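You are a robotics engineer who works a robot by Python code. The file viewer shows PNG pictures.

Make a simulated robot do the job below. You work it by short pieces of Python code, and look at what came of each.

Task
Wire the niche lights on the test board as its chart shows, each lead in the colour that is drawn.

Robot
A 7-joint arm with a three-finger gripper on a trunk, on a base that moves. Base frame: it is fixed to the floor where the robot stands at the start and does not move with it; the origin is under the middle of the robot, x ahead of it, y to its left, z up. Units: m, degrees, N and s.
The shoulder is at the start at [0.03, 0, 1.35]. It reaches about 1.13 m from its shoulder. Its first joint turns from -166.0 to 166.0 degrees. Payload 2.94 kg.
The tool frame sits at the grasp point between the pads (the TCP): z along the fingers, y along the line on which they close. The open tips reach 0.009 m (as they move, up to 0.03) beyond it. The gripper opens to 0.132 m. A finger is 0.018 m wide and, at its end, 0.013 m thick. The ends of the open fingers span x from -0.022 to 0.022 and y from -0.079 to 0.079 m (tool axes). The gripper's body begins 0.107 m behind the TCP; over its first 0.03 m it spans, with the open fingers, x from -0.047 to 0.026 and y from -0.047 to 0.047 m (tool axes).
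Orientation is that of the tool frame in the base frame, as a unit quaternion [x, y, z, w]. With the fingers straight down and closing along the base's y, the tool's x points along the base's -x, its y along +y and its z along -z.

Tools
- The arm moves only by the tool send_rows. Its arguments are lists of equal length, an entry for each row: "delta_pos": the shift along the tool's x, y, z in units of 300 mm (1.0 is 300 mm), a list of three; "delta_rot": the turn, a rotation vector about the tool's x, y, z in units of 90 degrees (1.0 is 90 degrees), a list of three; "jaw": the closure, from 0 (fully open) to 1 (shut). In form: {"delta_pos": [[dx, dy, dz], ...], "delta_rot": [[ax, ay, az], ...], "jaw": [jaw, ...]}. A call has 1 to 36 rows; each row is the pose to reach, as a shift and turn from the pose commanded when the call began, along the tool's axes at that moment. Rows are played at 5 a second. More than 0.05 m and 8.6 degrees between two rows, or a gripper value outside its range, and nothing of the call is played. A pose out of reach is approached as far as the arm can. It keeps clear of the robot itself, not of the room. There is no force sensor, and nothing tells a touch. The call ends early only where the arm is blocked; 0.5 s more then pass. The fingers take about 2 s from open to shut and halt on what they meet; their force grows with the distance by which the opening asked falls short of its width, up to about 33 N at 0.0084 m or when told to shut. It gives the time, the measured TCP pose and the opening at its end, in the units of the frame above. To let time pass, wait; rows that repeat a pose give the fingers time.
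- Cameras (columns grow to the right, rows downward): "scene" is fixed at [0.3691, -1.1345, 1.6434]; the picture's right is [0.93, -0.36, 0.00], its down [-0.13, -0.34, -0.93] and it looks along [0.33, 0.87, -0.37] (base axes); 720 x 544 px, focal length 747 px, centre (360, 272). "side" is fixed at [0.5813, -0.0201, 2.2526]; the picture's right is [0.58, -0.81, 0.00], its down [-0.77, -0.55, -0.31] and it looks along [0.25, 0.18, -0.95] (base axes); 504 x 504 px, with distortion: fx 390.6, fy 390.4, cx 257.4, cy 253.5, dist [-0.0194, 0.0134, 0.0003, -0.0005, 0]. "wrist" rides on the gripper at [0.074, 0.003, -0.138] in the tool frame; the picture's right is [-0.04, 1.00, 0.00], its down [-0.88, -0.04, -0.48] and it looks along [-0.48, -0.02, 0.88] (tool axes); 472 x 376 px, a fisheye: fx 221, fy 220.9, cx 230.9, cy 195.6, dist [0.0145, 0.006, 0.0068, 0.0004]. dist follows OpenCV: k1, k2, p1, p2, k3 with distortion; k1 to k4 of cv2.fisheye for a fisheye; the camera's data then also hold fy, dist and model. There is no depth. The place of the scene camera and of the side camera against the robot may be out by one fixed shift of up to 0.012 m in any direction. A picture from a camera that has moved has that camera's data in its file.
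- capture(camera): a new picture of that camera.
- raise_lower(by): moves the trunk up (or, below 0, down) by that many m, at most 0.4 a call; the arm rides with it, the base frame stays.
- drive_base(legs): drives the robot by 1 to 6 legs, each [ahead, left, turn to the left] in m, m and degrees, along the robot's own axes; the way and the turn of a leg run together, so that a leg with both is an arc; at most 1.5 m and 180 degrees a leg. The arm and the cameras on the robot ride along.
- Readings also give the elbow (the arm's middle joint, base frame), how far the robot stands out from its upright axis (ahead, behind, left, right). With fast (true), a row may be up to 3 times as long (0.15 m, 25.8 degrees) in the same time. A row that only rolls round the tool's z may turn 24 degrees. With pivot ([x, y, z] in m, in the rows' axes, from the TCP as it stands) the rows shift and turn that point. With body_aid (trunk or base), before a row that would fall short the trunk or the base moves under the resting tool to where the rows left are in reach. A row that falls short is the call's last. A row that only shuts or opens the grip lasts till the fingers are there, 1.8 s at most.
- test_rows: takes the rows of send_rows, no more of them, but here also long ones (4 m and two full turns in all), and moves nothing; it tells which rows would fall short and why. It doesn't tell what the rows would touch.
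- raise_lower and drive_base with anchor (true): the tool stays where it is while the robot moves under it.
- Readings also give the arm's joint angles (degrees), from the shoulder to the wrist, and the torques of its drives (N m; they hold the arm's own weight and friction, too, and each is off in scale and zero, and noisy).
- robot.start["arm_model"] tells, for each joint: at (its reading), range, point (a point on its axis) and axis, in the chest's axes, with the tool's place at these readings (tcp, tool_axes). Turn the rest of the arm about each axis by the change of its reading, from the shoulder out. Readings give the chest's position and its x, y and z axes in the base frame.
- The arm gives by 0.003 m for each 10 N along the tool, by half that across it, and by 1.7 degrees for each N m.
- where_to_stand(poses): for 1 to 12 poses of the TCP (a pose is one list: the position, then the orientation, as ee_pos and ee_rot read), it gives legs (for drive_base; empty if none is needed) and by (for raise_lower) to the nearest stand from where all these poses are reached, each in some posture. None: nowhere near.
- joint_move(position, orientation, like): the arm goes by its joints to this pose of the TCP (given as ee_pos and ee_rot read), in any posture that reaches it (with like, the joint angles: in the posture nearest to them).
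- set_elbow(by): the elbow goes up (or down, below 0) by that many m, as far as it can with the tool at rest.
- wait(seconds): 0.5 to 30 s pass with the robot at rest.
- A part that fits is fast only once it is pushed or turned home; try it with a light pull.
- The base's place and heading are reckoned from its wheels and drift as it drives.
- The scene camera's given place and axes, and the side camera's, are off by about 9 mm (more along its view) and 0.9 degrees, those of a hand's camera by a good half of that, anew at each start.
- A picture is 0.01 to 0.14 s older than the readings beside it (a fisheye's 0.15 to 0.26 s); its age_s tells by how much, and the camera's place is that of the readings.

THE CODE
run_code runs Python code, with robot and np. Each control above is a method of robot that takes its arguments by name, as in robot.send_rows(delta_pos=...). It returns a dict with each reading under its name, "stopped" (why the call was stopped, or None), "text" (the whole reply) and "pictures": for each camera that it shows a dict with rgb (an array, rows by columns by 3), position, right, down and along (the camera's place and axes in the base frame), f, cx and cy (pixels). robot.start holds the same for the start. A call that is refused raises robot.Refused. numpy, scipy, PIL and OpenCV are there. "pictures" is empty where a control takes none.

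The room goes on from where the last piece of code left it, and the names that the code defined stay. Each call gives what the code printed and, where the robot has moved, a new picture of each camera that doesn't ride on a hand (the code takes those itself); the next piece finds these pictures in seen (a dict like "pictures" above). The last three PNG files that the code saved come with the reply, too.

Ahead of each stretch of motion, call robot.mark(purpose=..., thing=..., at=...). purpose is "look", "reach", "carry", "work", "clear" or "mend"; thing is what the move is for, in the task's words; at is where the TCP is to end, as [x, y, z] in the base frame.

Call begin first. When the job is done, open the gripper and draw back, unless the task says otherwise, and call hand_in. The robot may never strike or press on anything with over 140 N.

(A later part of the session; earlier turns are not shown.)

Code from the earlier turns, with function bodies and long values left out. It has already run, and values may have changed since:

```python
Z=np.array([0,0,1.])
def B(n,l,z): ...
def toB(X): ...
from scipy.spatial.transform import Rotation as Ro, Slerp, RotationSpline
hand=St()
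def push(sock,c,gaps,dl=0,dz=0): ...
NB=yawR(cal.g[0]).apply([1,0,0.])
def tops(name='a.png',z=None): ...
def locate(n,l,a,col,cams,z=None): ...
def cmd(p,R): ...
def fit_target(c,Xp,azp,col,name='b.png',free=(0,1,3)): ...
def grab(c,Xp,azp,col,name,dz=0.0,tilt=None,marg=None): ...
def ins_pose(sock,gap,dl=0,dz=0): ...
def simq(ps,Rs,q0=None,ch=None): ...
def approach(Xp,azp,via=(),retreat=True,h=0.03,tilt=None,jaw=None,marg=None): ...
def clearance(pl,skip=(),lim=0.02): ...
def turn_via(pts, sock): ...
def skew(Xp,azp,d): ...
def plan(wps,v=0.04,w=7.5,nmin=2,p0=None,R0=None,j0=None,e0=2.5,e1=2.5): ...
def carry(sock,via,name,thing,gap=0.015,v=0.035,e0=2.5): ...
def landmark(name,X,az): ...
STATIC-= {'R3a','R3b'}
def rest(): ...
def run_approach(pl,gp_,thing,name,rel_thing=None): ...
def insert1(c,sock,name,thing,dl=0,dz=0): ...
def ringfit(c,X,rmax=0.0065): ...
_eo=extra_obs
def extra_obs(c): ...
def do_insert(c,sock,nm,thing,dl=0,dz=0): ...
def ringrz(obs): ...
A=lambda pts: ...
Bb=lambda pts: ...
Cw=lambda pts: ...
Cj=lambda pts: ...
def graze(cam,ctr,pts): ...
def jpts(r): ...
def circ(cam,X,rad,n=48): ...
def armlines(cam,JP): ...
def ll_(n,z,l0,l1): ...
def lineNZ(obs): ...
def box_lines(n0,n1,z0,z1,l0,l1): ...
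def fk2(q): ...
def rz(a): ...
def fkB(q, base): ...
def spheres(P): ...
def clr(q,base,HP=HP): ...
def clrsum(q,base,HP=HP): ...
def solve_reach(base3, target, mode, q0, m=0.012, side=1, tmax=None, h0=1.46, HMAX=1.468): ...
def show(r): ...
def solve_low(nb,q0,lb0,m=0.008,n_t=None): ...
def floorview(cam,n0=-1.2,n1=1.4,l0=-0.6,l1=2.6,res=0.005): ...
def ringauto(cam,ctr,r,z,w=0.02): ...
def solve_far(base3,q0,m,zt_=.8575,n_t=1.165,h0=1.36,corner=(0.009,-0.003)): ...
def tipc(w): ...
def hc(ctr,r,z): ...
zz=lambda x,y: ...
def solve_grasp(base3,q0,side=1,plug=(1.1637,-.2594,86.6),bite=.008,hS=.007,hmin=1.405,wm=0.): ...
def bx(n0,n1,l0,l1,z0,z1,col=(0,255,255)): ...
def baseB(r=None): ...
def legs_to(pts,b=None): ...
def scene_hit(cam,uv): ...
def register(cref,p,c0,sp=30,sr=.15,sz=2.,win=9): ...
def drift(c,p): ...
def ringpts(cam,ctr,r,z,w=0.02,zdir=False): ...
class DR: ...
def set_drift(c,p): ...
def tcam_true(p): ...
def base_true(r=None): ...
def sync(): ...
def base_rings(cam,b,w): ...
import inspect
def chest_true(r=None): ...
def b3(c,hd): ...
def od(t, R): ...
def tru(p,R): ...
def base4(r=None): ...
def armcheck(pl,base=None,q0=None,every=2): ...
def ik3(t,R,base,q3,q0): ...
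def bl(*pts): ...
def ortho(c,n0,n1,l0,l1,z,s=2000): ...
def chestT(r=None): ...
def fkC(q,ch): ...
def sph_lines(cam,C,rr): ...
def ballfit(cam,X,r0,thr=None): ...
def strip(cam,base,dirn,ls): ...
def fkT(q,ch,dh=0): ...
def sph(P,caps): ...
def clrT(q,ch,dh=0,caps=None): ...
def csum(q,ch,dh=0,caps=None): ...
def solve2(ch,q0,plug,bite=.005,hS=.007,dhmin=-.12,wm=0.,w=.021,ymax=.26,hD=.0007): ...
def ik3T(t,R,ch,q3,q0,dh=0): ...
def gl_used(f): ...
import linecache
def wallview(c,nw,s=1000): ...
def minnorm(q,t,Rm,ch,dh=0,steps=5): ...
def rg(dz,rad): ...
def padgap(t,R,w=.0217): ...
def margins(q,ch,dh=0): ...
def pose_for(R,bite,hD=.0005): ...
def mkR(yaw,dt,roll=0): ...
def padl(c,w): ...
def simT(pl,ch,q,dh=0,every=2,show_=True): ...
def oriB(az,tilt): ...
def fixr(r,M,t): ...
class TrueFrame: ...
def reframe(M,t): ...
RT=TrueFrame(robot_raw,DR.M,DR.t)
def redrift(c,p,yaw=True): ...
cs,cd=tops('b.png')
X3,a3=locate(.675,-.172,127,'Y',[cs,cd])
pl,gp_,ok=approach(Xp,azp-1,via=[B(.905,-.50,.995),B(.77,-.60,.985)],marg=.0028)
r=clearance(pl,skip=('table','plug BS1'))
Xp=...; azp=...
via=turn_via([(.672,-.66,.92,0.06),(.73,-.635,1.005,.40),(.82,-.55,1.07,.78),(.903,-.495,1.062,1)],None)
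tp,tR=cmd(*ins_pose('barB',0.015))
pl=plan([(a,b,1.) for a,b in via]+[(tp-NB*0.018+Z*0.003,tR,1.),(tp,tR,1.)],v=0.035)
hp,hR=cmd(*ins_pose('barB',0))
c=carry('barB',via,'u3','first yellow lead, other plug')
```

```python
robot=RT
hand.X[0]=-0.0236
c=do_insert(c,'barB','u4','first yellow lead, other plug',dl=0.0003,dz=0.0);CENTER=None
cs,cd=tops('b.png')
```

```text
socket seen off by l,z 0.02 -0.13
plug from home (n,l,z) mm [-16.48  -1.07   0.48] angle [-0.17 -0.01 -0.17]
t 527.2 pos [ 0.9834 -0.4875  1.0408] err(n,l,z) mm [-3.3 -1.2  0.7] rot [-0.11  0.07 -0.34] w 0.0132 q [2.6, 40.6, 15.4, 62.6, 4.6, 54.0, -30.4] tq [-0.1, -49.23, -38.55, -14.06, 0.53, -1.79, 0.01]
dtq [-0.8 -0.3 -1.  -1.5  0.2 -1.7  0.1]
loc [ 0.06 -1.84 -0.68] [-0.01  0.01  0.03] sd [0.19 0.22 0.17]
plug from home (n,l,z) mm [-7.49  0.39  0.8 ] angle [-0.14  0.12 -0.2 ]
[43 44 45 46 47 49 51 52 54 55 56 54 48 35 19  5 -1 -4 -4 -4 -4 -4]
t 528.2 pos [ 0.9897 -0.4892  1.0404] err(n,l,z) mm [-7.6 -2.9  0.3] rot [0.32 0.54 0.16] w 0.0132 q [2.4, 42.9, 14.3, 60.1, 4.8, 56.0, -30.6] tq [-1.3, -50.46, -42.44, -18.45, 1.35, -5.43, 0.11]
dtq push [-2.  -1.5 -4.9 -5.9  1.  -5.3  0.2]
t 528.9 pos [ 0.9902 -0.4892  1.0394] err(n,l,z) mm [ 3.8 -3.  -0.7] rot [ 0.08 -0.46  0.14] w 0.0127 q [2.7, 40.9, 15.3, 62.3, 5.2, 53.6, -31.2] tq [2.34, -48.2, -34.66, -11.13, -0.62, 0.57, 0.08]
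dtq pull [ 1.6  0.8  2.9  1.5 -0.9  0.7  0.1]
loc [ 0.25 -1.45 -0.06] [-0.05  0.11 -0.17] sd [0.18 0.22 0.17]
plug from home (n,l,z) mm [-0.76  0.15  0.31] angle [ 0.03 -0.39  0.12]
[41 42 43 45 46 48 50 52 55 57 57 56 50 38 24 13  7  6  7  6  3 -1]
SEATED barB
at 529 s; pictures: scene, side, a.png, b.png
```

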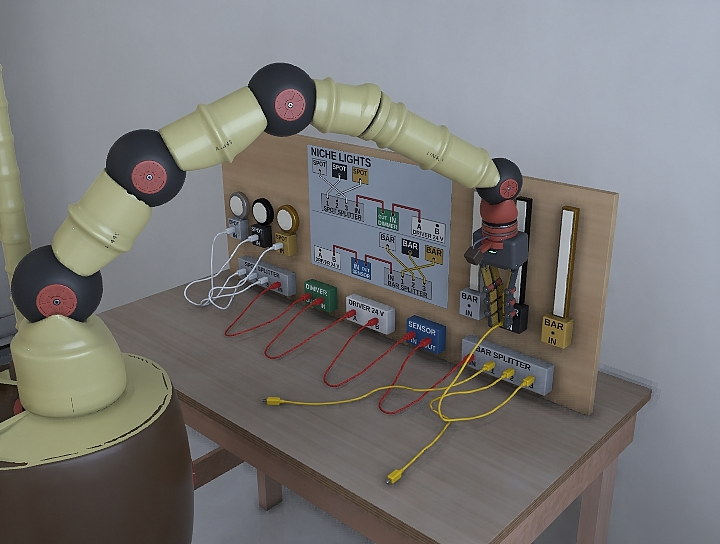

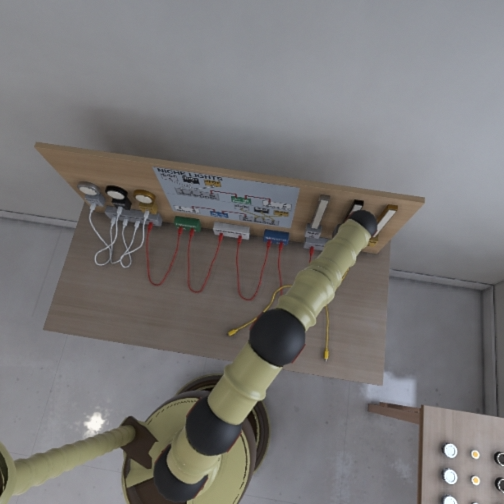

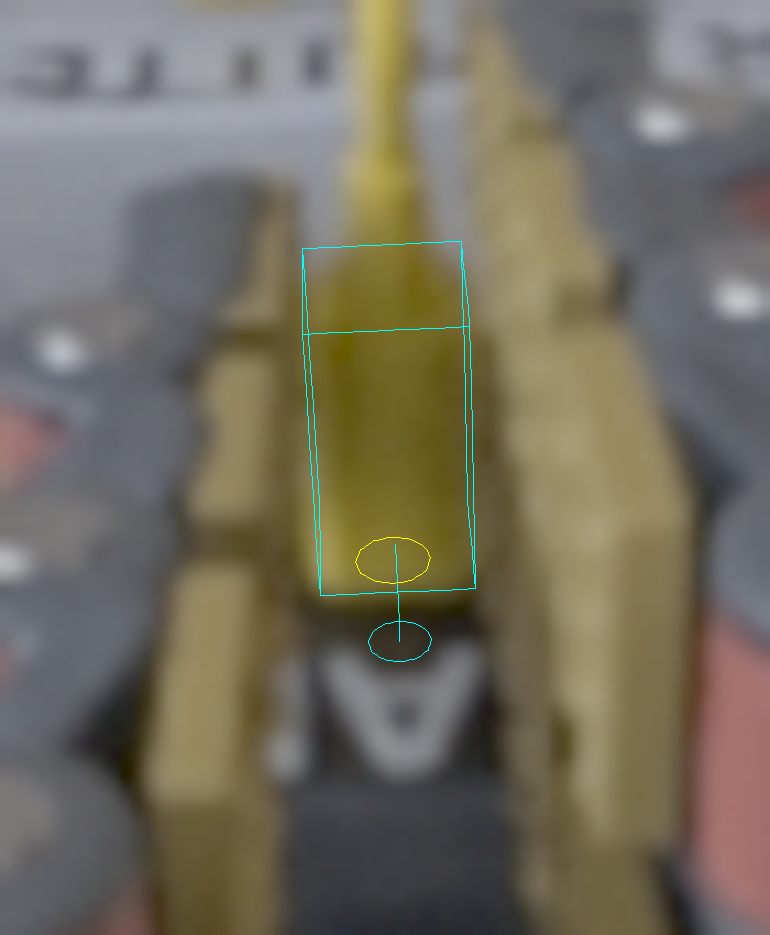

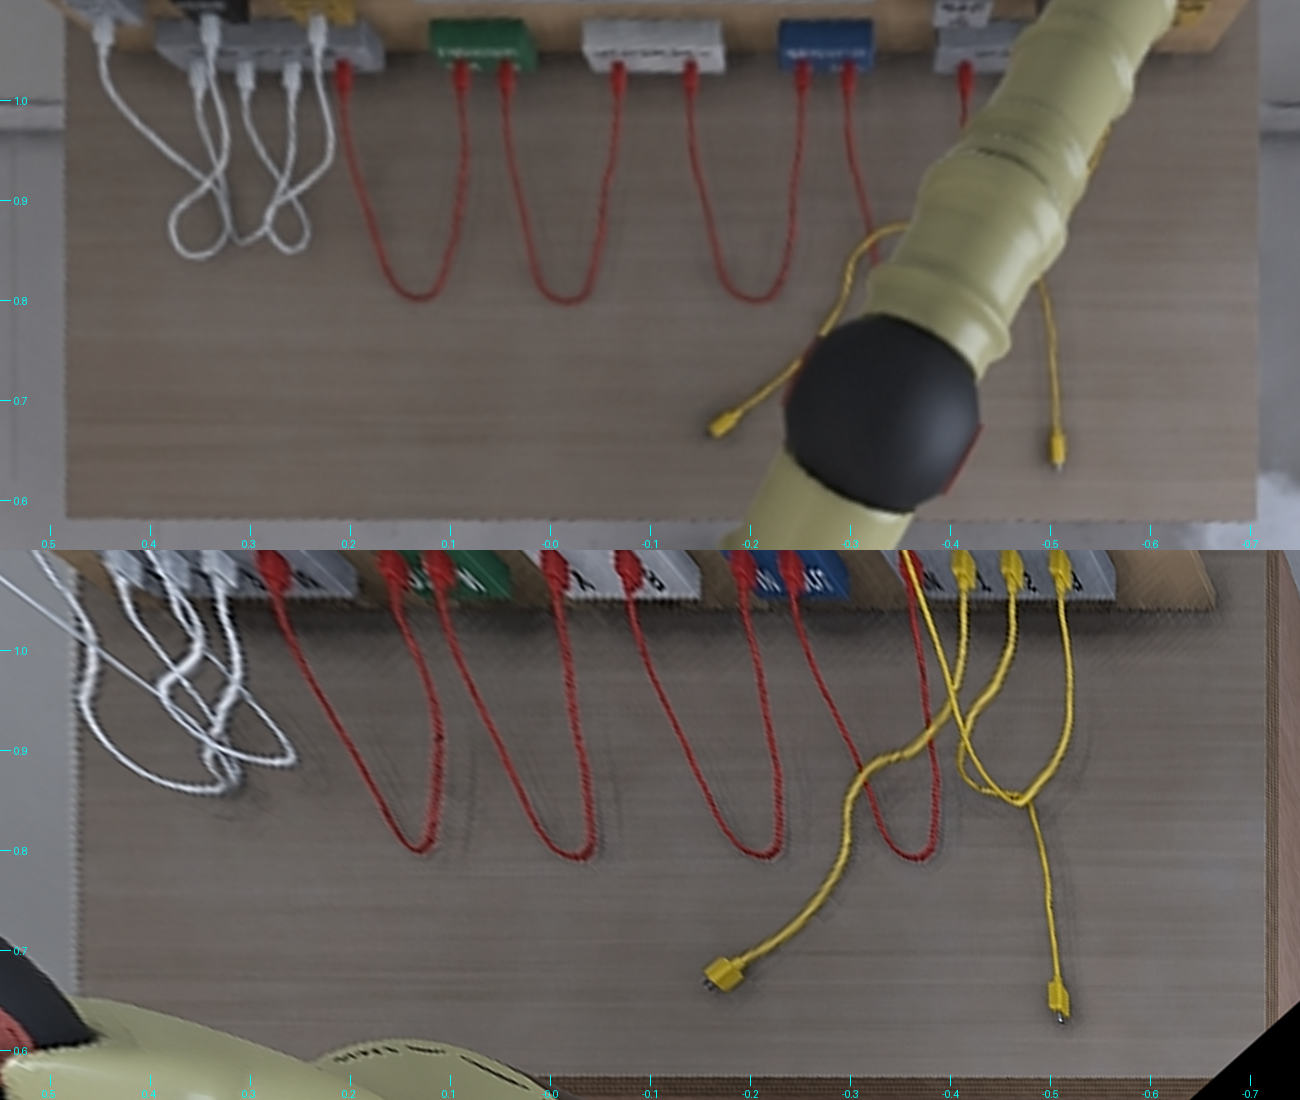

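```python
robot=RT
Xp,azp=locate(.651,-.508,-177.5,'Y',[cs,cd])
OFFP=B(.0005,.003,.0014);OFFR=Ro.from_rotvec(B(-.2,.05,-.2),degrees=True)
pl,gp_,ok=approach(Xp,azp-1,via=[B(.905,-.495,1.085),B(.77,-.505,1.025)],marg=.0028)
r=clearance(pl,skip=('table','plug barB'))
if ok and min(v[0] for v in r.values())>0.004:
    c=run_approach(pl,gp_,'second yellow lead, other plug','v1',rel_thing='first yellow lead')
    Xp,azp=fit_target(c,Xp,azp,'Y')
```

```text
plug [ 0.6506 -0.5081  0.8535] -177.5 6.45
26 every row is in reach
q end [[ 15.2  22.9  34.6  90.4  -9.1  38.4 144.6   0. ]
 [ 15.9  25.7  35.8  89.2  -9.5  35.7 144.4   0. ]]
clearance {'barB': (0.0115, 0), 'barBlamp': (0.0185, 0)}
t 536.7 pos [ 0.6712 -0.5065  0.9131] err(n,l,z) mm [-0.5 -1.7  1.2] rot [-0.03 -0.18 -0.18] w 0.0277 q [15.9, 22.0, 34.9, 90.4, -8.8, 38.5, 144.5] tq [0.58, -37.07, -30.77, -7.95, -0.1, 0.4, -0.03]
loc [ 2.54 -2.14 -0.44] [-0.   -0.01  0.01] sd [0.63 0.43 1.  ]
Y2f(-0.0,0.1)
off (array([-1.2436,  3.2372, -0.5876]), array([-0.0181,  0.0841,  0.165 ]))
target moved [-0.  0.  0.] -0.7 fit 6.35 [0. 0.]
at 537 s; pictures: scene, side, a.png, b.png
```

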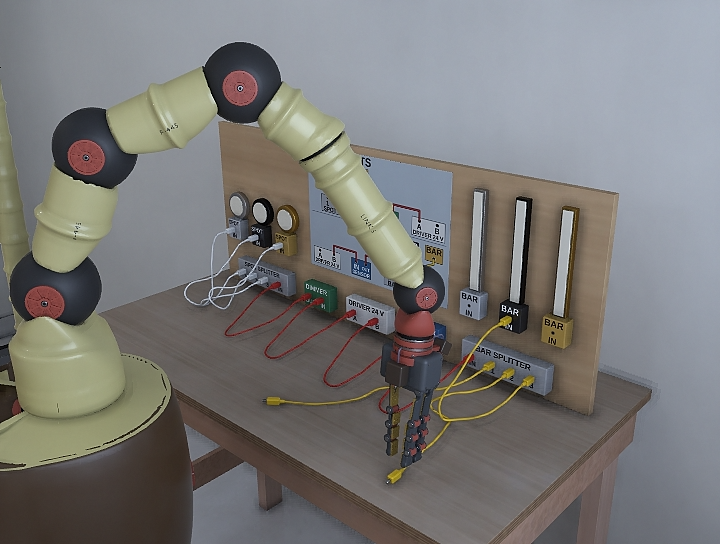

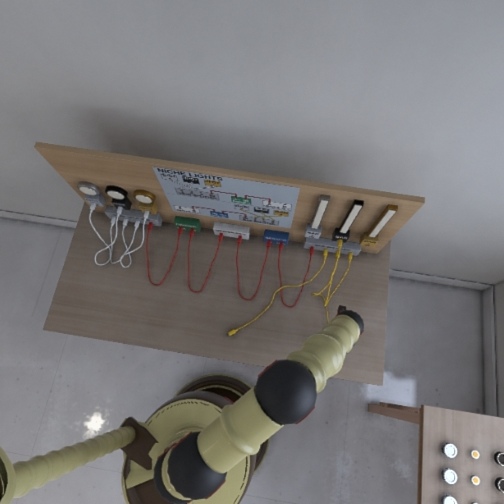

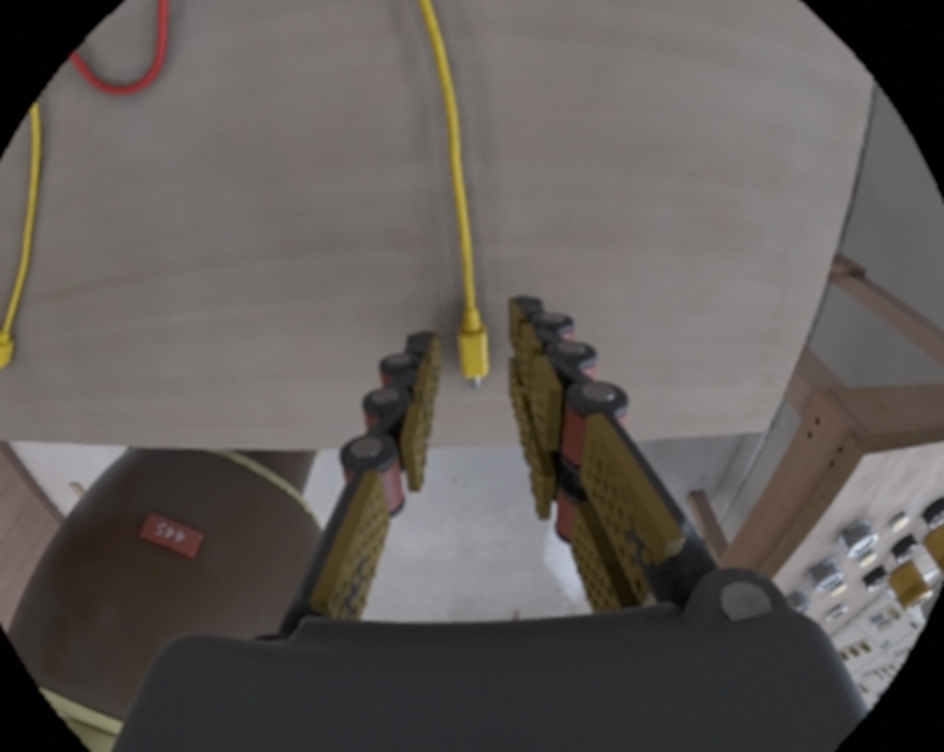

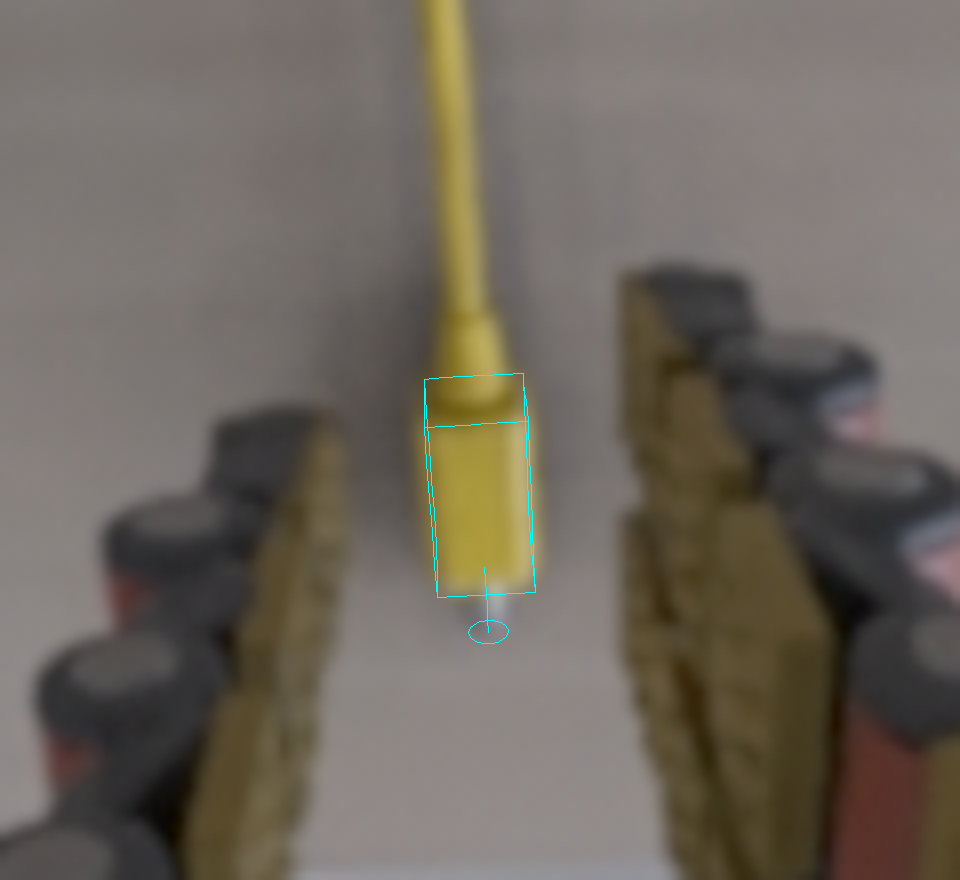

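```python
robot=RT
STATIC.discard('Y2f')
c=grab(c,*skew(Xp,azp,0),'Y','v2',dz=0.0001,marg=0.003)
```

```text
t 538.7 pos [ 0.6654 -0.5071  0.8809] err(n,l,z) mm [-0.6 -2.6  0.6] rot [-0.25 -0.19  0.1 ] w 0.0127 q [16.2, 24.3, 36.5, 89.7, -9.8, 35.2, 144.5] tq [0.18, -34.06, -27.4, -5.99, 0.27, 0.77, -0.02]
loc [0. 0. 0.] [0. 0. 0.] sd [1.95 1.95 1.05]

at grasp [-2.45  0.99 -0.02]
in hand [-22.2823   0.8676  30.7183] yaw [ 179.7463   -7.9184 -179.7988]
[68 69 69 70 71 73 75 78 80 83 86 87 81 65 40 16  2 -3 -3  0  2  4]
at 539 s; pictures: scene, side, a.png
```

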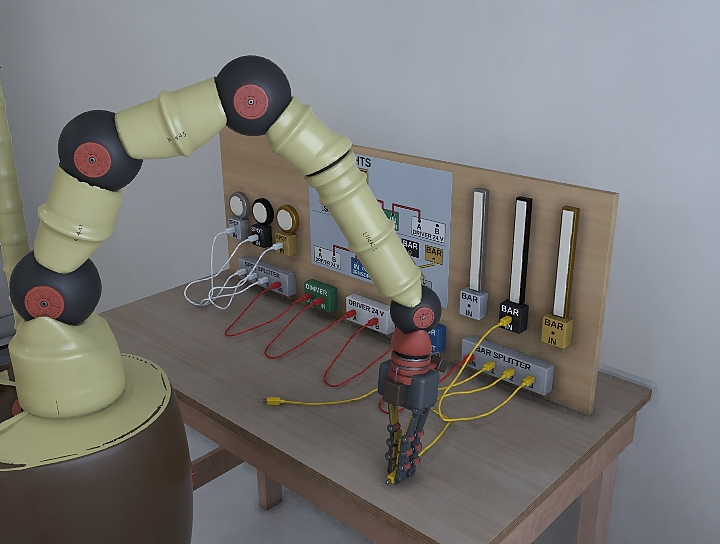

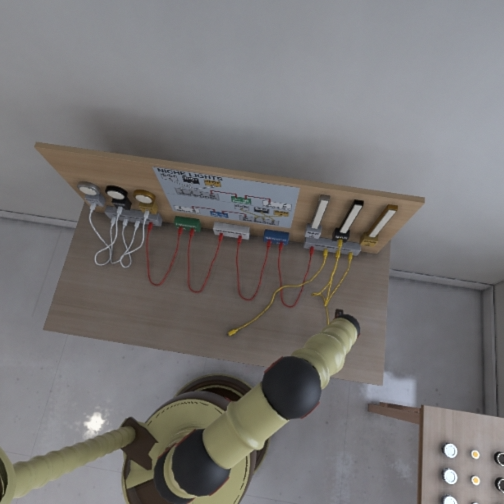

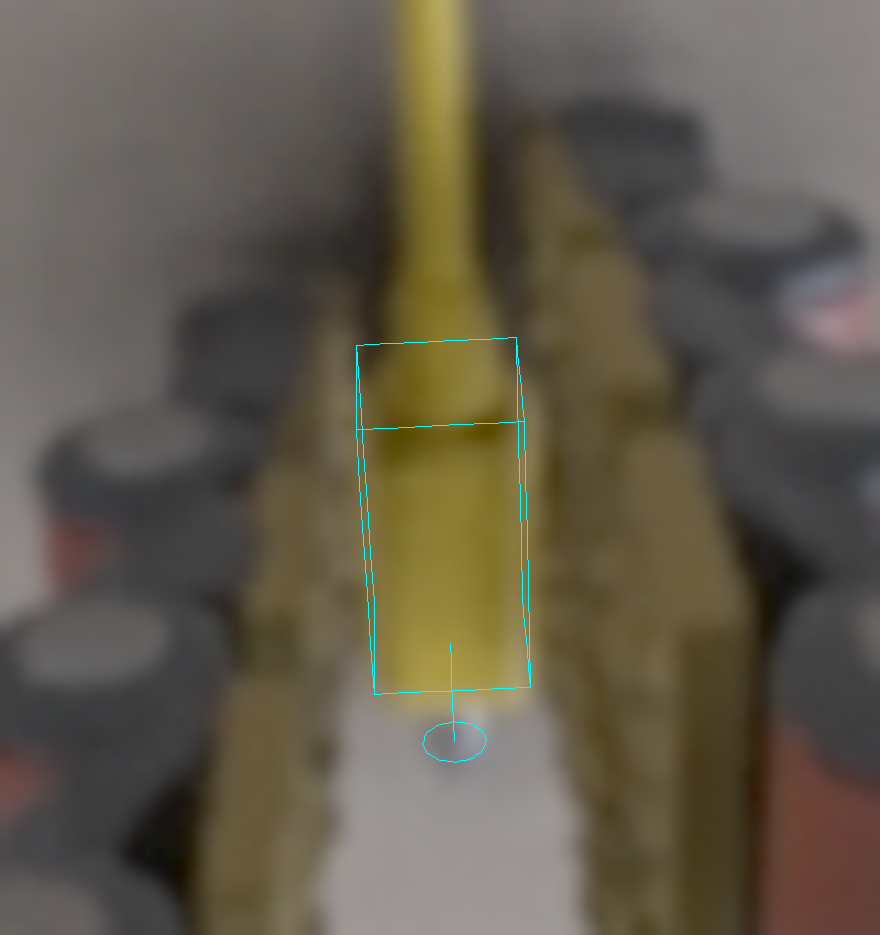

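```python
robot=RT
hand.X[0]=-0.0239;hand.X[2]=0.0305
OFFP=B(.0003,.0035,.0008);OFFR=Ro.from_rotvec(B(0,0,.15),degrees=True)
via=turn_via([(.672,-.505,.92,0.06),(.725,-.47,1.0,.40),(.82,-.412,1.06,.78),(.903,-.397,1.058,1)],None)
tp,tR=cmd(*ins_pose('barS',0.015))
pl=plan([(a,b,1.) for a,b in via]+[(tp-NB*0.018+Z*0.003,tR,1.),(tp,tR,1.)],v=0.035)
clearance(pl,skip=('table',))
c=carry('barS',via,'v3','second yellow lead, other plug')
```

```text
clearance {'barS': (0.0192, 25)}
29 every row is in reach
t 545.4 pos [ 0.9758 -0.3943  1.039 ] err(n,l,z) mm [-0.7 -2.6 -0.3] rot [ 0.15 -0.15 -0.2 ] w 0.0129 q [-3.8, 32.6, 19.8, 71.3, 4.1, 48.6, -24.1] tq [0.45, -46.92, -36.18, -11.75, 0.23, -0.31, -0.02]
loc [ 1.48 -0.21 -0.53] [0.   0.01 0.  ] sd [0.19 0.2  0.21]
barS(0.0,0.0) barG(-0.0,-0.0) SENIN_t(-0.1,-0.1) SENOUT_t(0.1,0.0) barG_t(0.1,-0.2) barG_b(-0.2,0.3)
off (array([-1.1647,  3.2325,  1.0474]), array([-0.1448,  0.1186,  0.1936]))
plug from home (n,l,z) mm [-13.48   0.32  -0.19] angle [ 0.15 -0.12 -0.04]
[ 44  45  47  48  50  52  54  55  57  58  59  57  50  35  16   0  -8 -11 -11 -11  -9  -7]
at 545 s; pictures: scene, side, a.png, b.png
```

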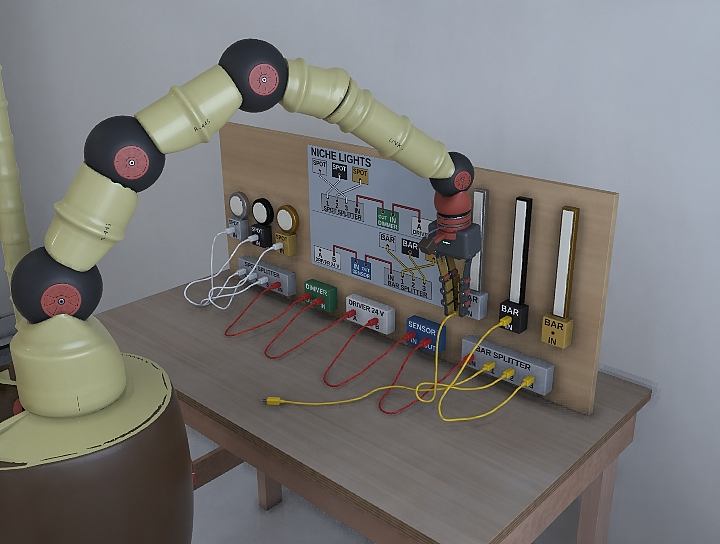

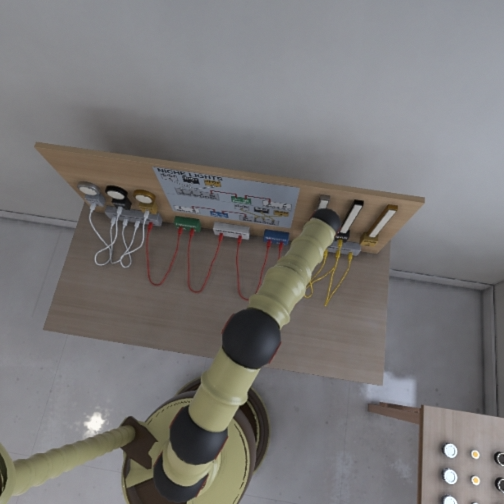

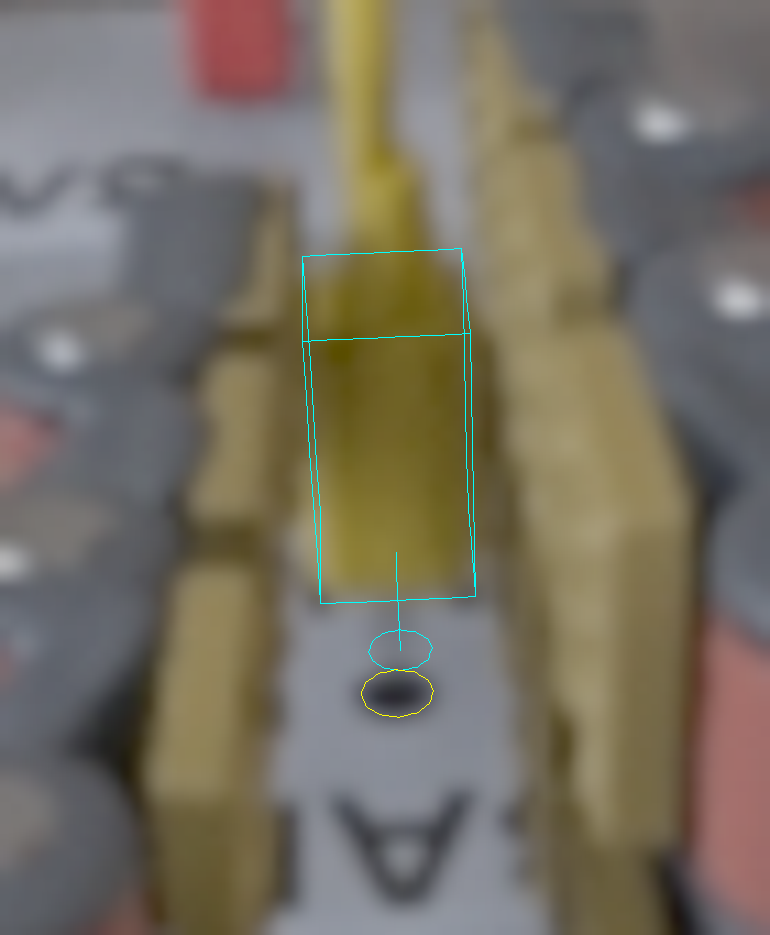

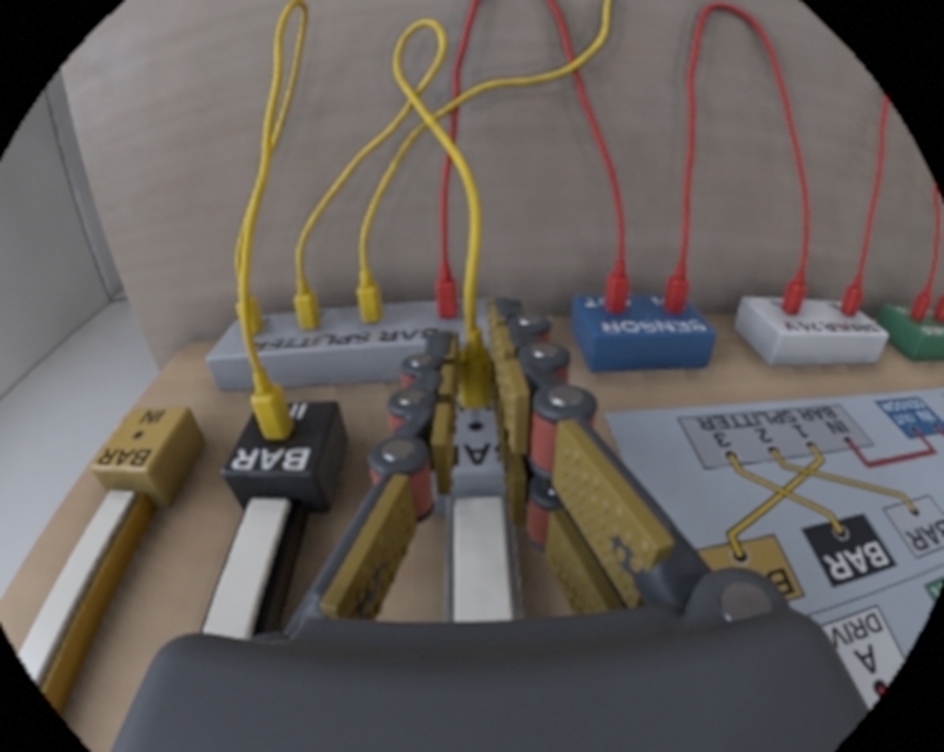

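```python
robot=RT
hand.X[0]=-0.0237
c=do_insert(c,'barS','v4','second yellow lead, other plug',dl=0.0002,dz=-0.0001)
cs,cd=tops('b.png')
```

```text
socket seen off by l,z 0.0 0.01
plug from home (n,l,z) mm [-13.68   0.32  -0.22] angle [ 0.15 -0.12 -0.04]
t 546.7 pos [ 0.983  -0.3937  1.0395] err(n,l,z) mm [-2.2 -1.9 -0. ] rot [ 0.36  0.07 -0.02] w 0.0129 q [-4.1, 34.0, 19.1, 69.7, 4.1, 49.7, -23.9] tq [1.44, -46.13, -37.65, -13.99, 0.09, -1.7, 0.02]
dtq [ 1.   0.8 -1.5 -2.2 -0.1 -1.4  0. ]
loc [ 0.56 -1.4  -0.21] [ 0.04  0.01 -0.04] sd [0.65 0.3  0.54]
plug from home (n,l,z) mm [-7.97  0.19  0.41] angle [0.23 0.14 0.12]
[ 44  45  46  47  49  51  53  54  56  57  58  57  50  37  19   4  -4  -7  -8  -8  -9 -10]
t 547.6 pos [ 0.9898 -0.3939  1.0386] err(n,l,z) mm [-5.9 -2.1 -0.9] rot [0.24 0.57 0.09] w 0.0129 q [-4.5, 35.7, 18.3, 67.7, 3.5, 51.3, -23.4] tq [-0.12, -49.08, -40.6, -16.87, 0.72, -4.2, 0.07]
dtq push [-0.6 -2.2 -4.4 -5.1  0.5 -3.9  0.1]
t 548.3 pos [ 0.9894 -0.3939  1.0381] err(n,l,z) mm [ 2.2 -2.1 -1.4] rot [ 0.13 -0.35  0.22] w 0.0129 q [-4.2, 34.3, 19.0, 69.2, 4.0, 49.6, -24.1] tq [3.59, -46.39, -34.6, -10.73, -0.72, 0.66, 0.08]
dtq pull [ 3.1  0.5  1.6  1.  -1.   1.   0.1]
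loc [ 0.09 -1.53  0.55] [0.01 0.04 0.03] sd [0.36 0.25 0.33]
plug from home (n,l,z) mm [-0.77  0.26  0.56] angle [-0.   -0.21  0.46]
[42 43 44 44 45 47 49 51 52 53 54 53 46 30 13  0 -7 -8 -8 -7 -5 -3]
SEATED barS
at 548 s; pictures: scene, side, a.png, b.png
```

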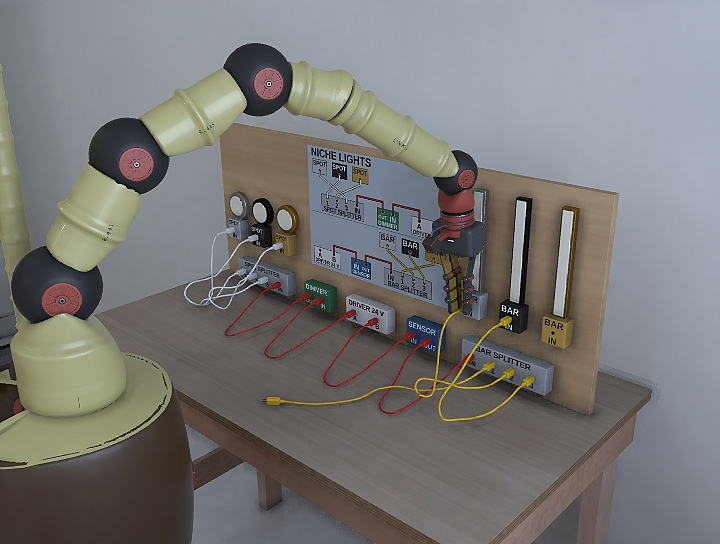

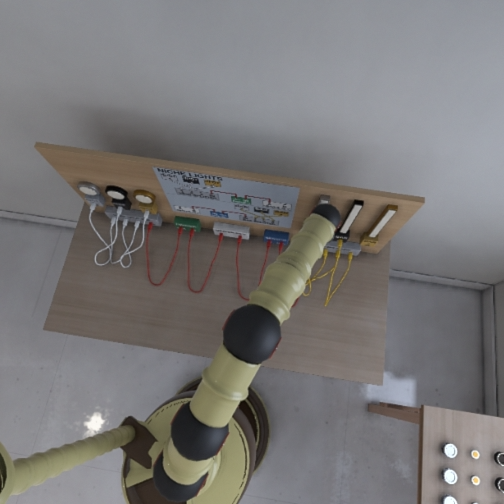

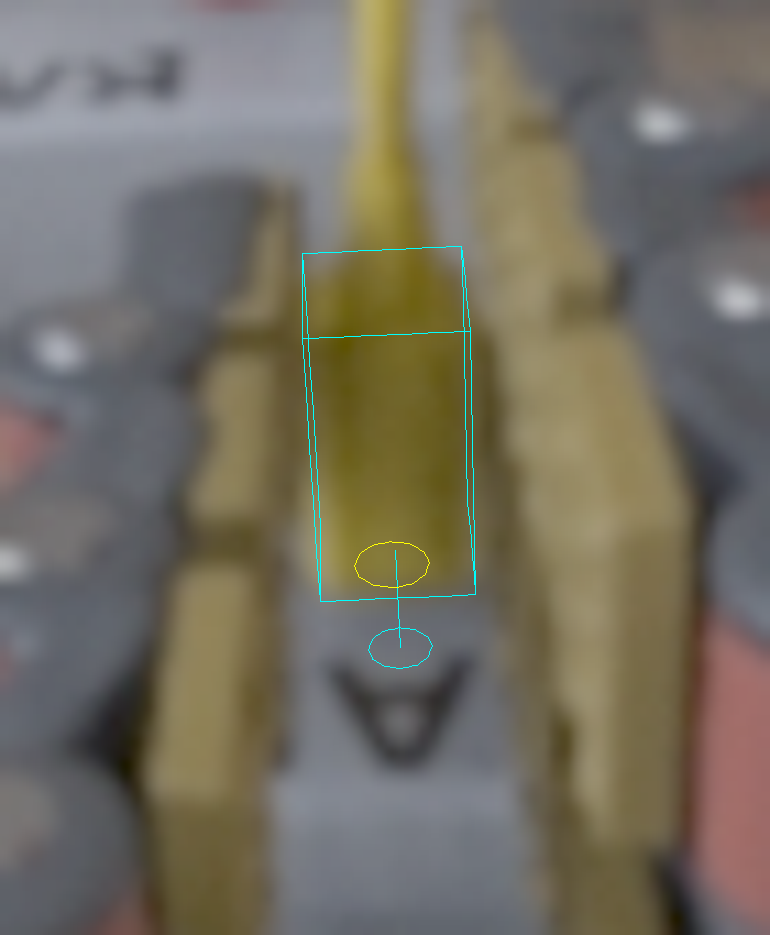

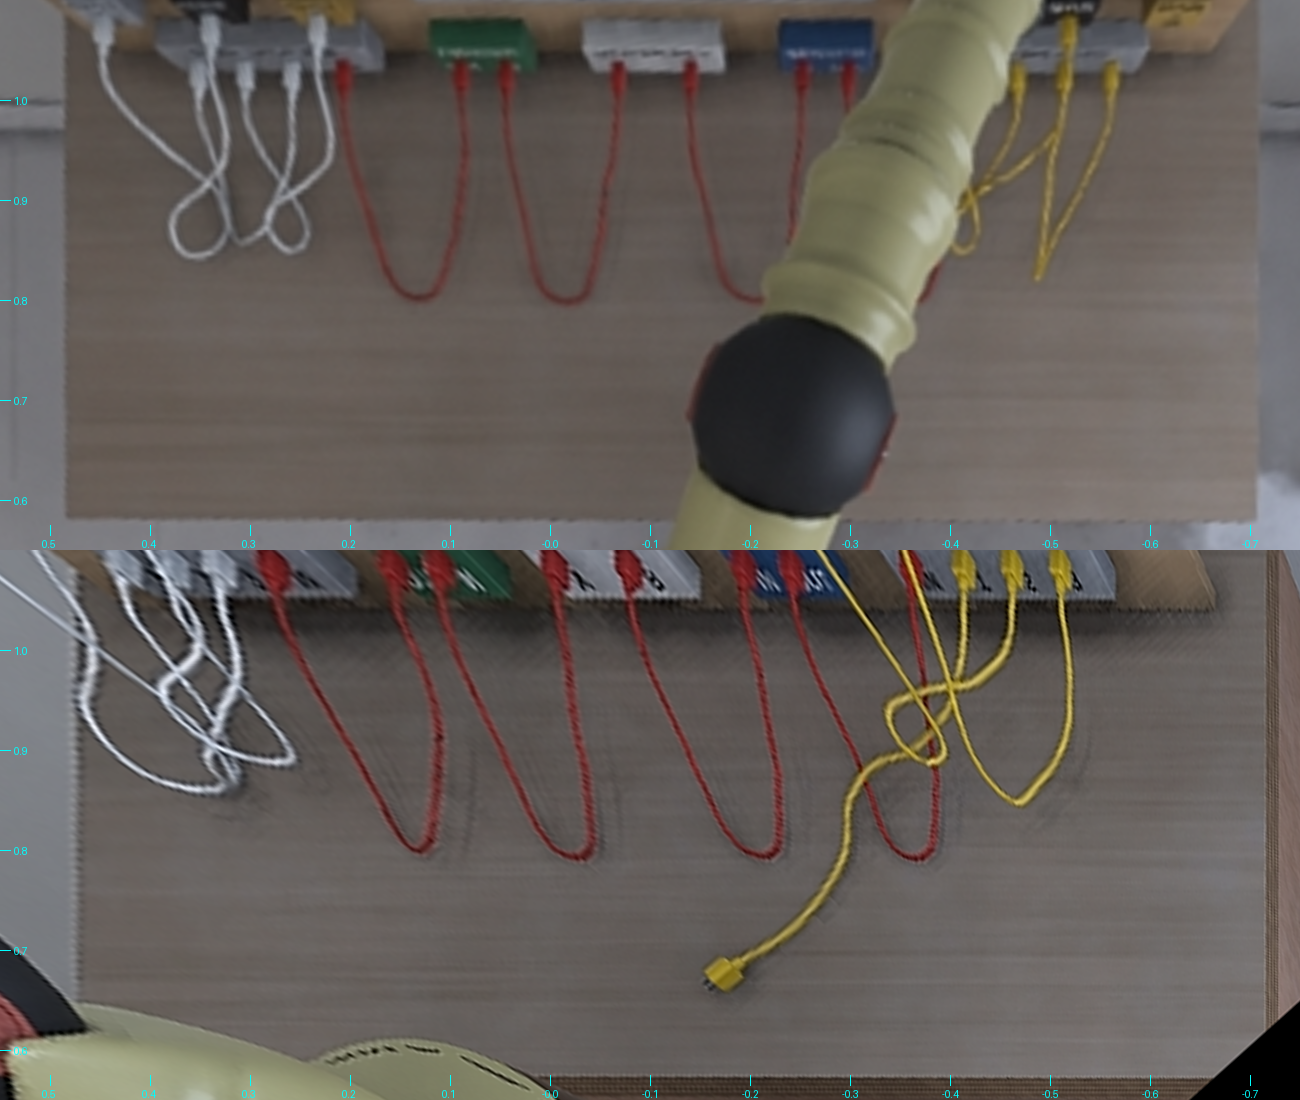

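```python
robot=RT
Xp,azp=locate(.676,-.173,127.3,'Y',[cs])
print(toB(X3),toB(Xp));Xp,azp=(Xp+X3)/2,(azp+a3)/2
OFFP=B(-.001,.003,.001);OFFR=Ro.from_rotvec(B(0,0,.1),degrees=True)
pl,gp_,ok=approach(Xp,azp,via=[B(.905,-.375,1.085),B(.78,-.265,1.025)],marg=.003)
r=clearance(pl,skip=('table','plug barS'))
if ok and min(v[0] for v in r.values())>0.004:
    c=run_approach(pl,gp_,'third yellow lead, other plug','w1',rel_thing='second yellow lead')
    Xp,azp=fit_target(c,Xp,azp,'Y')
```

```text
plug [ 0.676  -0.1732  0.8535] 127.3 4.77
[ 0.6688 -0.1636  0.8535] [ 0.6687 -0.1637  0.8535]
20 every row is in reach
q end [[ -15.3    8.    42.9  107.3   11.3   28.5 -148.7    0. ]
 [ -15.3   10.9   45.   105.6   12.8   25.2 -150.2    0. ]]
clearance {'barS': (0.009, 0), 'barSlamp': (0.0151, 0)}
t 554.1 pos [ 0.6876 -0.1882  0.913 ] err(n,l,z) mm [-0.1 -1.4  1.5] rot [-0.18 -0.01 -0.21] w 0.0278 q [-14.7, 7.2, 42.7, 107.5, 10.8, 28.7, -147.9] tq [0.66, -27.24, -26.85, -5.96, 0.14, 0.54, 0.02]
loc [ 3.9  -2.27 -0.74] [-0.   -0.02 -0.01] sd [0.64 0.42 1.  ]
Y3f(0.0,0.1)
off (array([-3.2976,  3.3878, -0.5688]), array([0.1979, 0.0431, 0.1758]))
target moved [-0.1  0.1  0. ] 0.3 fit 5.46 [0. 0.]
at 554 s; pictures: scene, side, a.png, b.png
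```

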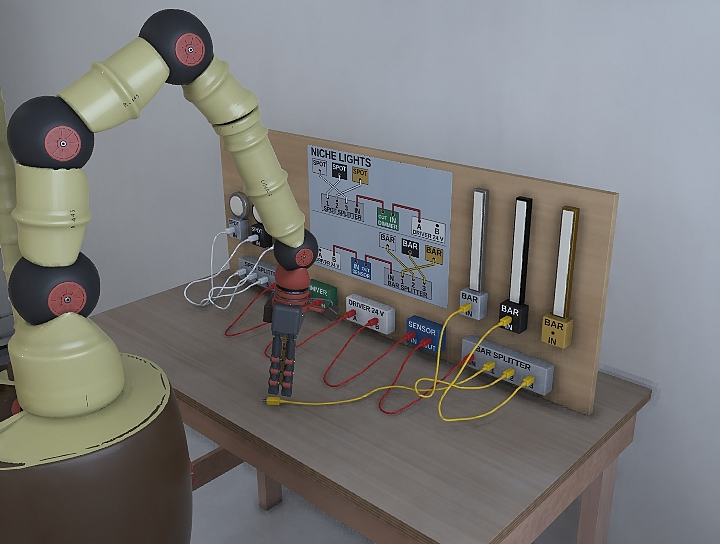

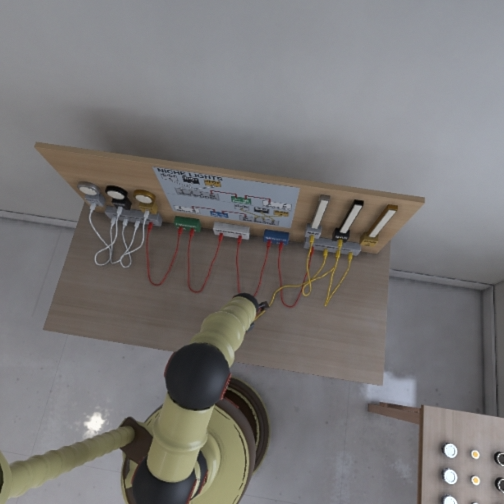

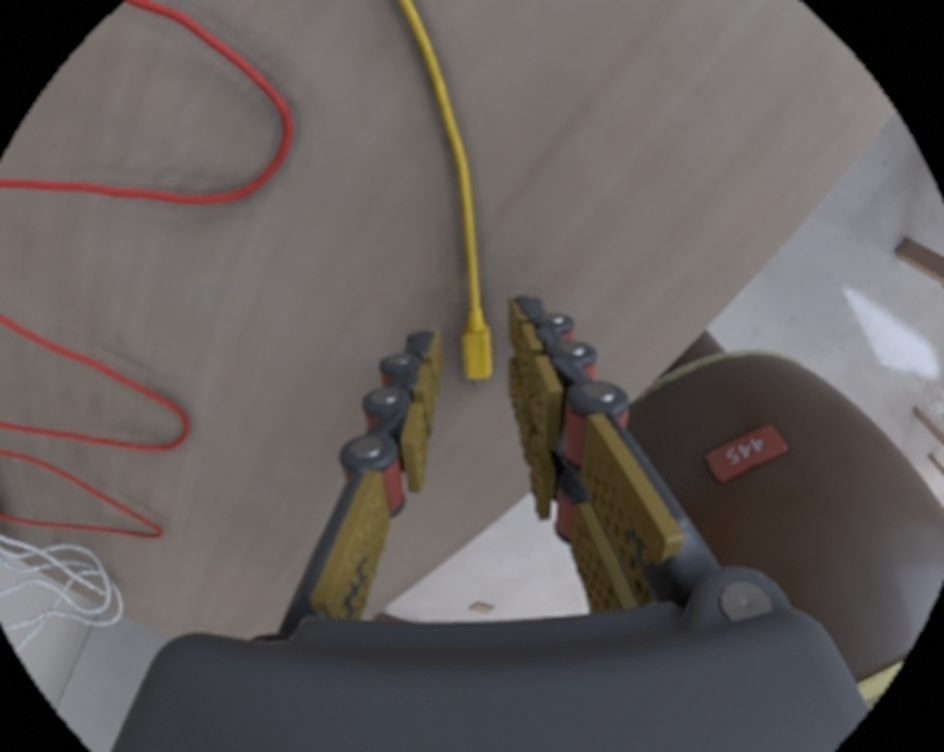

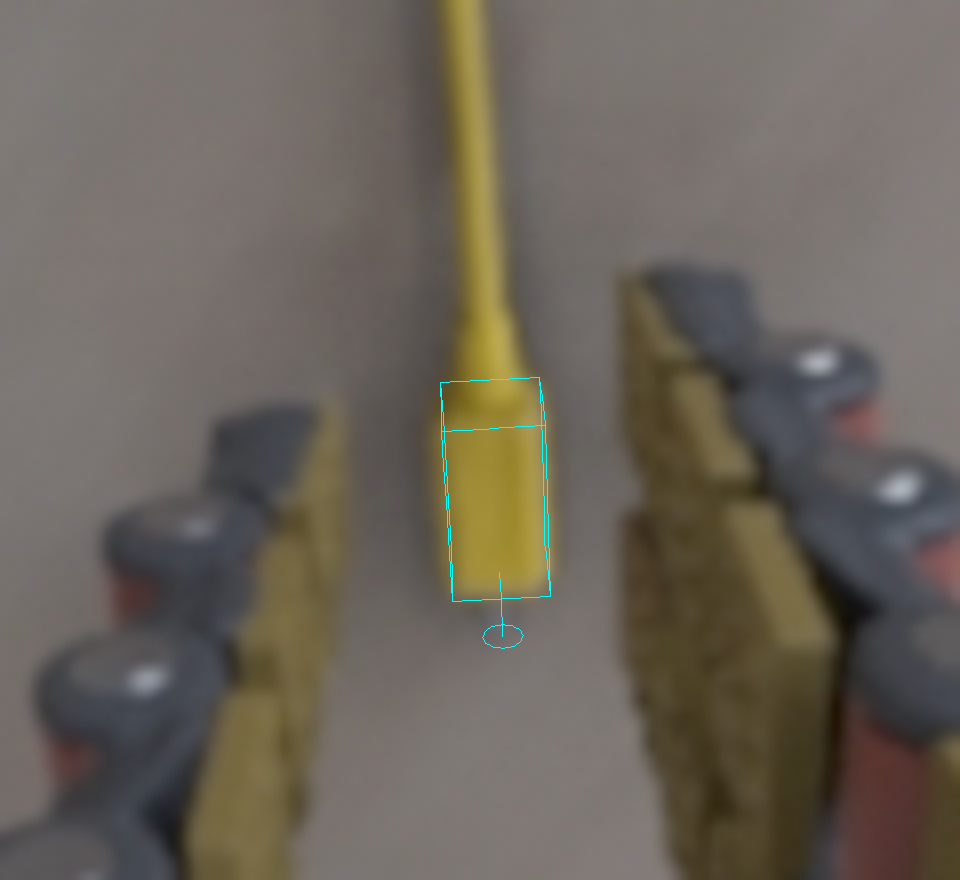

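```python
robot=RT
STATIC.discard('Y3f')
c=grab(c,*skew(Xp,azp,0),'Y','w2',dz=0.0001,marg=0.003)
```

```text
t 556.4 pos [ 0.6825 -0.1844  0.8807] err(n,l,z) mm [-0.3 -1.5  0.4] rot [-0.29  0.01 -0.08] w 0.0127 q [-15.0, 10.5, 45.2, 106.0, 12.8, 24.6, -150.4] tq [0.94, -27.9, -25.02, -3.93, -0.07, 0.37, -0.04]
loc [0. 0. 0.] [0. 0. 0.] sd [1.95 1.95 1.05]

at grasp [-3.82  2.37 -0.42]
in hand [-20.4922  -1.6428  30.1072] yaw [ 179.9489   -8.0335 -179.9104]
[56 55 55 55 56 56 56 57 57 58 59 59 56 46 30 15  6  2  2  3  4  5]
at 556 s; pictures: scene, side, a.png
```

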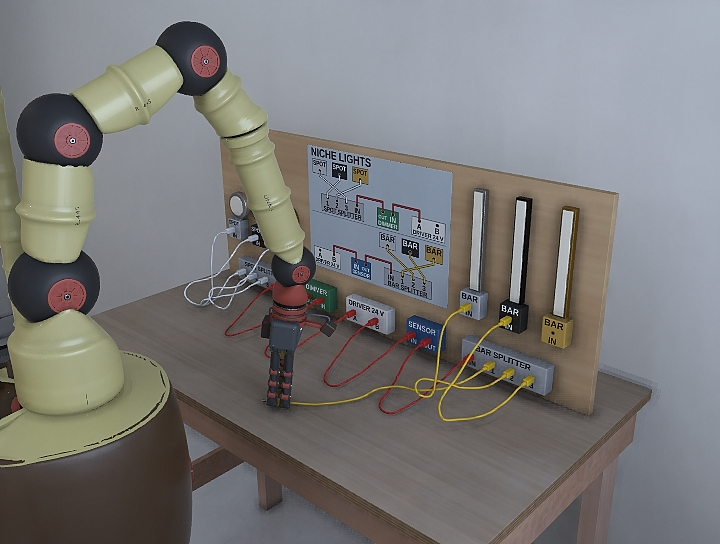

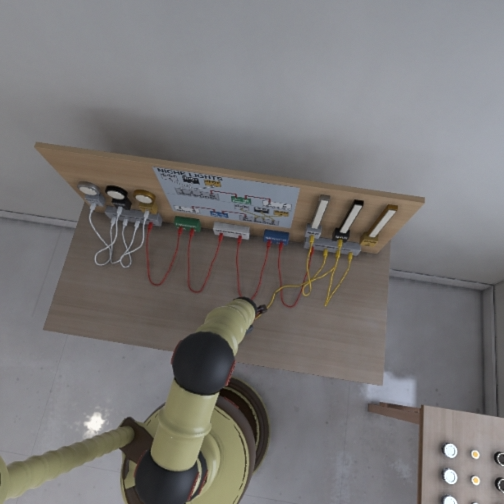

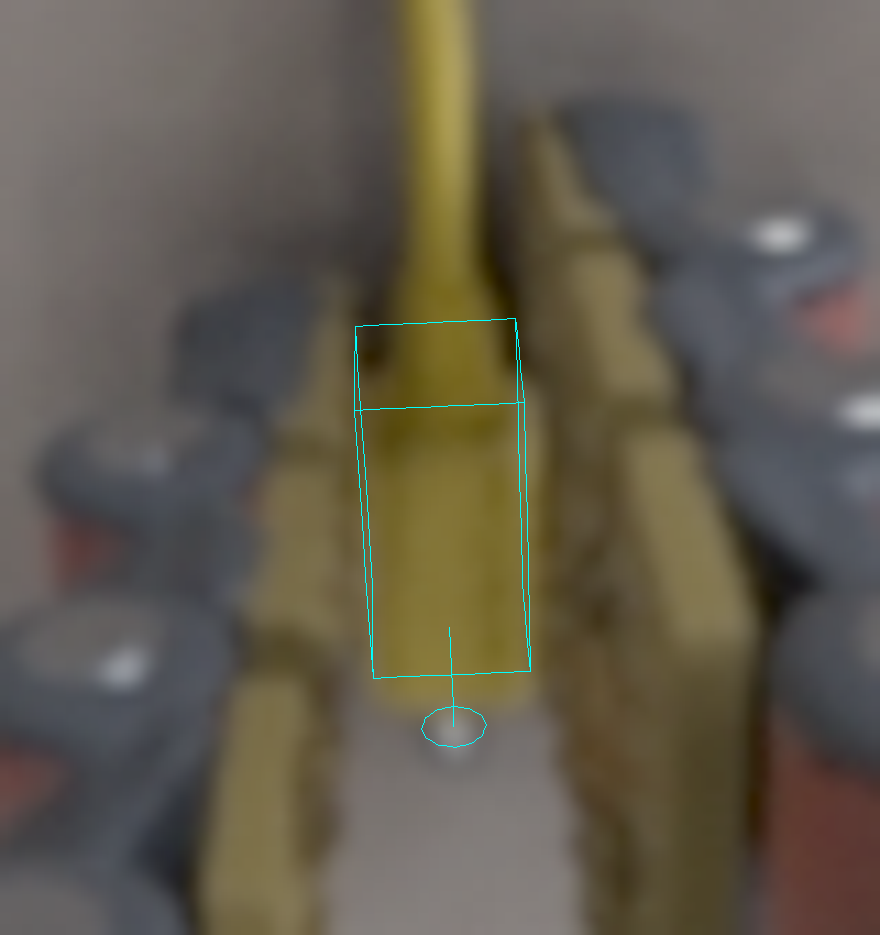

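```python
robot=RT
hand.X[0]=-0.0241;hand.X[2]=0.0307
OFFP=B(.0008,.0035,.001);OFFR=Ro.from_rotvec(B(0,0.05,.15),degrees=True)
via=turn_via([(.685,-.196,.915,0.05),(.69,-.33,.945,.35),(.715,-.49,.98,.68),(.795,-.583,1.04,.92),(.903,-.587,1.058,1)],None)
tp,tR=cmd(*ins_pose('barG',0.015))
pl=plan([(a,b,1.) for a,b in via]+[(tp-NB*0.018+Z*0.003,tR,1.),(tp,tR,1.)],v=0.035)
clearance(pl,skip=('table',));print(np.round(simq(pl[0][::4]+[pl[0][-1]],pl[1][::4]+[pl[1][-1]])))
hp,hR=cmd(*ins_pose('barG',0));clearance(([hp],[hR],[1.]),skip=('table',))
c=carry('barG',via,'w3','third yellow lead, other plug')
```

```text
clearance {}
[[ -15.   11.   45.  106.   13.   26. -150.    0.]
 [  -4.    8.   41.  107.   14.   30. -133.    0.]
 [  10.   12.   36.  101.   14.   34. -115.    0.]
 [  18.   19.   30.   91.   12.   40.  -88.    0.]
 [  16.   30.   21.   73.    8.   50.  -53.    0.]
 [   9.   50.   12.   52.    5.   60.  -37.    0.]
 [   8.   51.   11.   51.    5.   61.  -37.    0.]]
clearance {'barG': (0.005, 0), 'barGlamp': (0.0113, 0)}
25 every row is in reach
t 562.0 pos [ 0.9754 -0.5851  1.0397] err(n,l,z) mm [-0.7 -3.3  0.1] rot [0.26 0.   0.28] w 0.0127 q [9.2, 48.8, 12.6, 51.6, 5.6, 60.4, -37.5] tq [0.2, -54.55, -38.32, -12.73, 0.17, -0.24, -0.02]
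loc [-0.24 -3.81 -0.09] [-0.01 -0.   -0.05] sd [0.76 0.45 0.95]
barG(0.0,0.0)
off (array([0.6069, 6.9005, 0.0498]), array([-0.2074,  0.0204, -0.2212]))
plug from home (n,l,z) mm [-14.81  -3.12   0.93] angle [0.21 0.03 0.37]
[48 49 50 51 52 53 55 58 60 62 63 63 60 52 41 33 29 29 31 32 32 29]
at 562 s; pictures: scene, side, a.png, b.png
```

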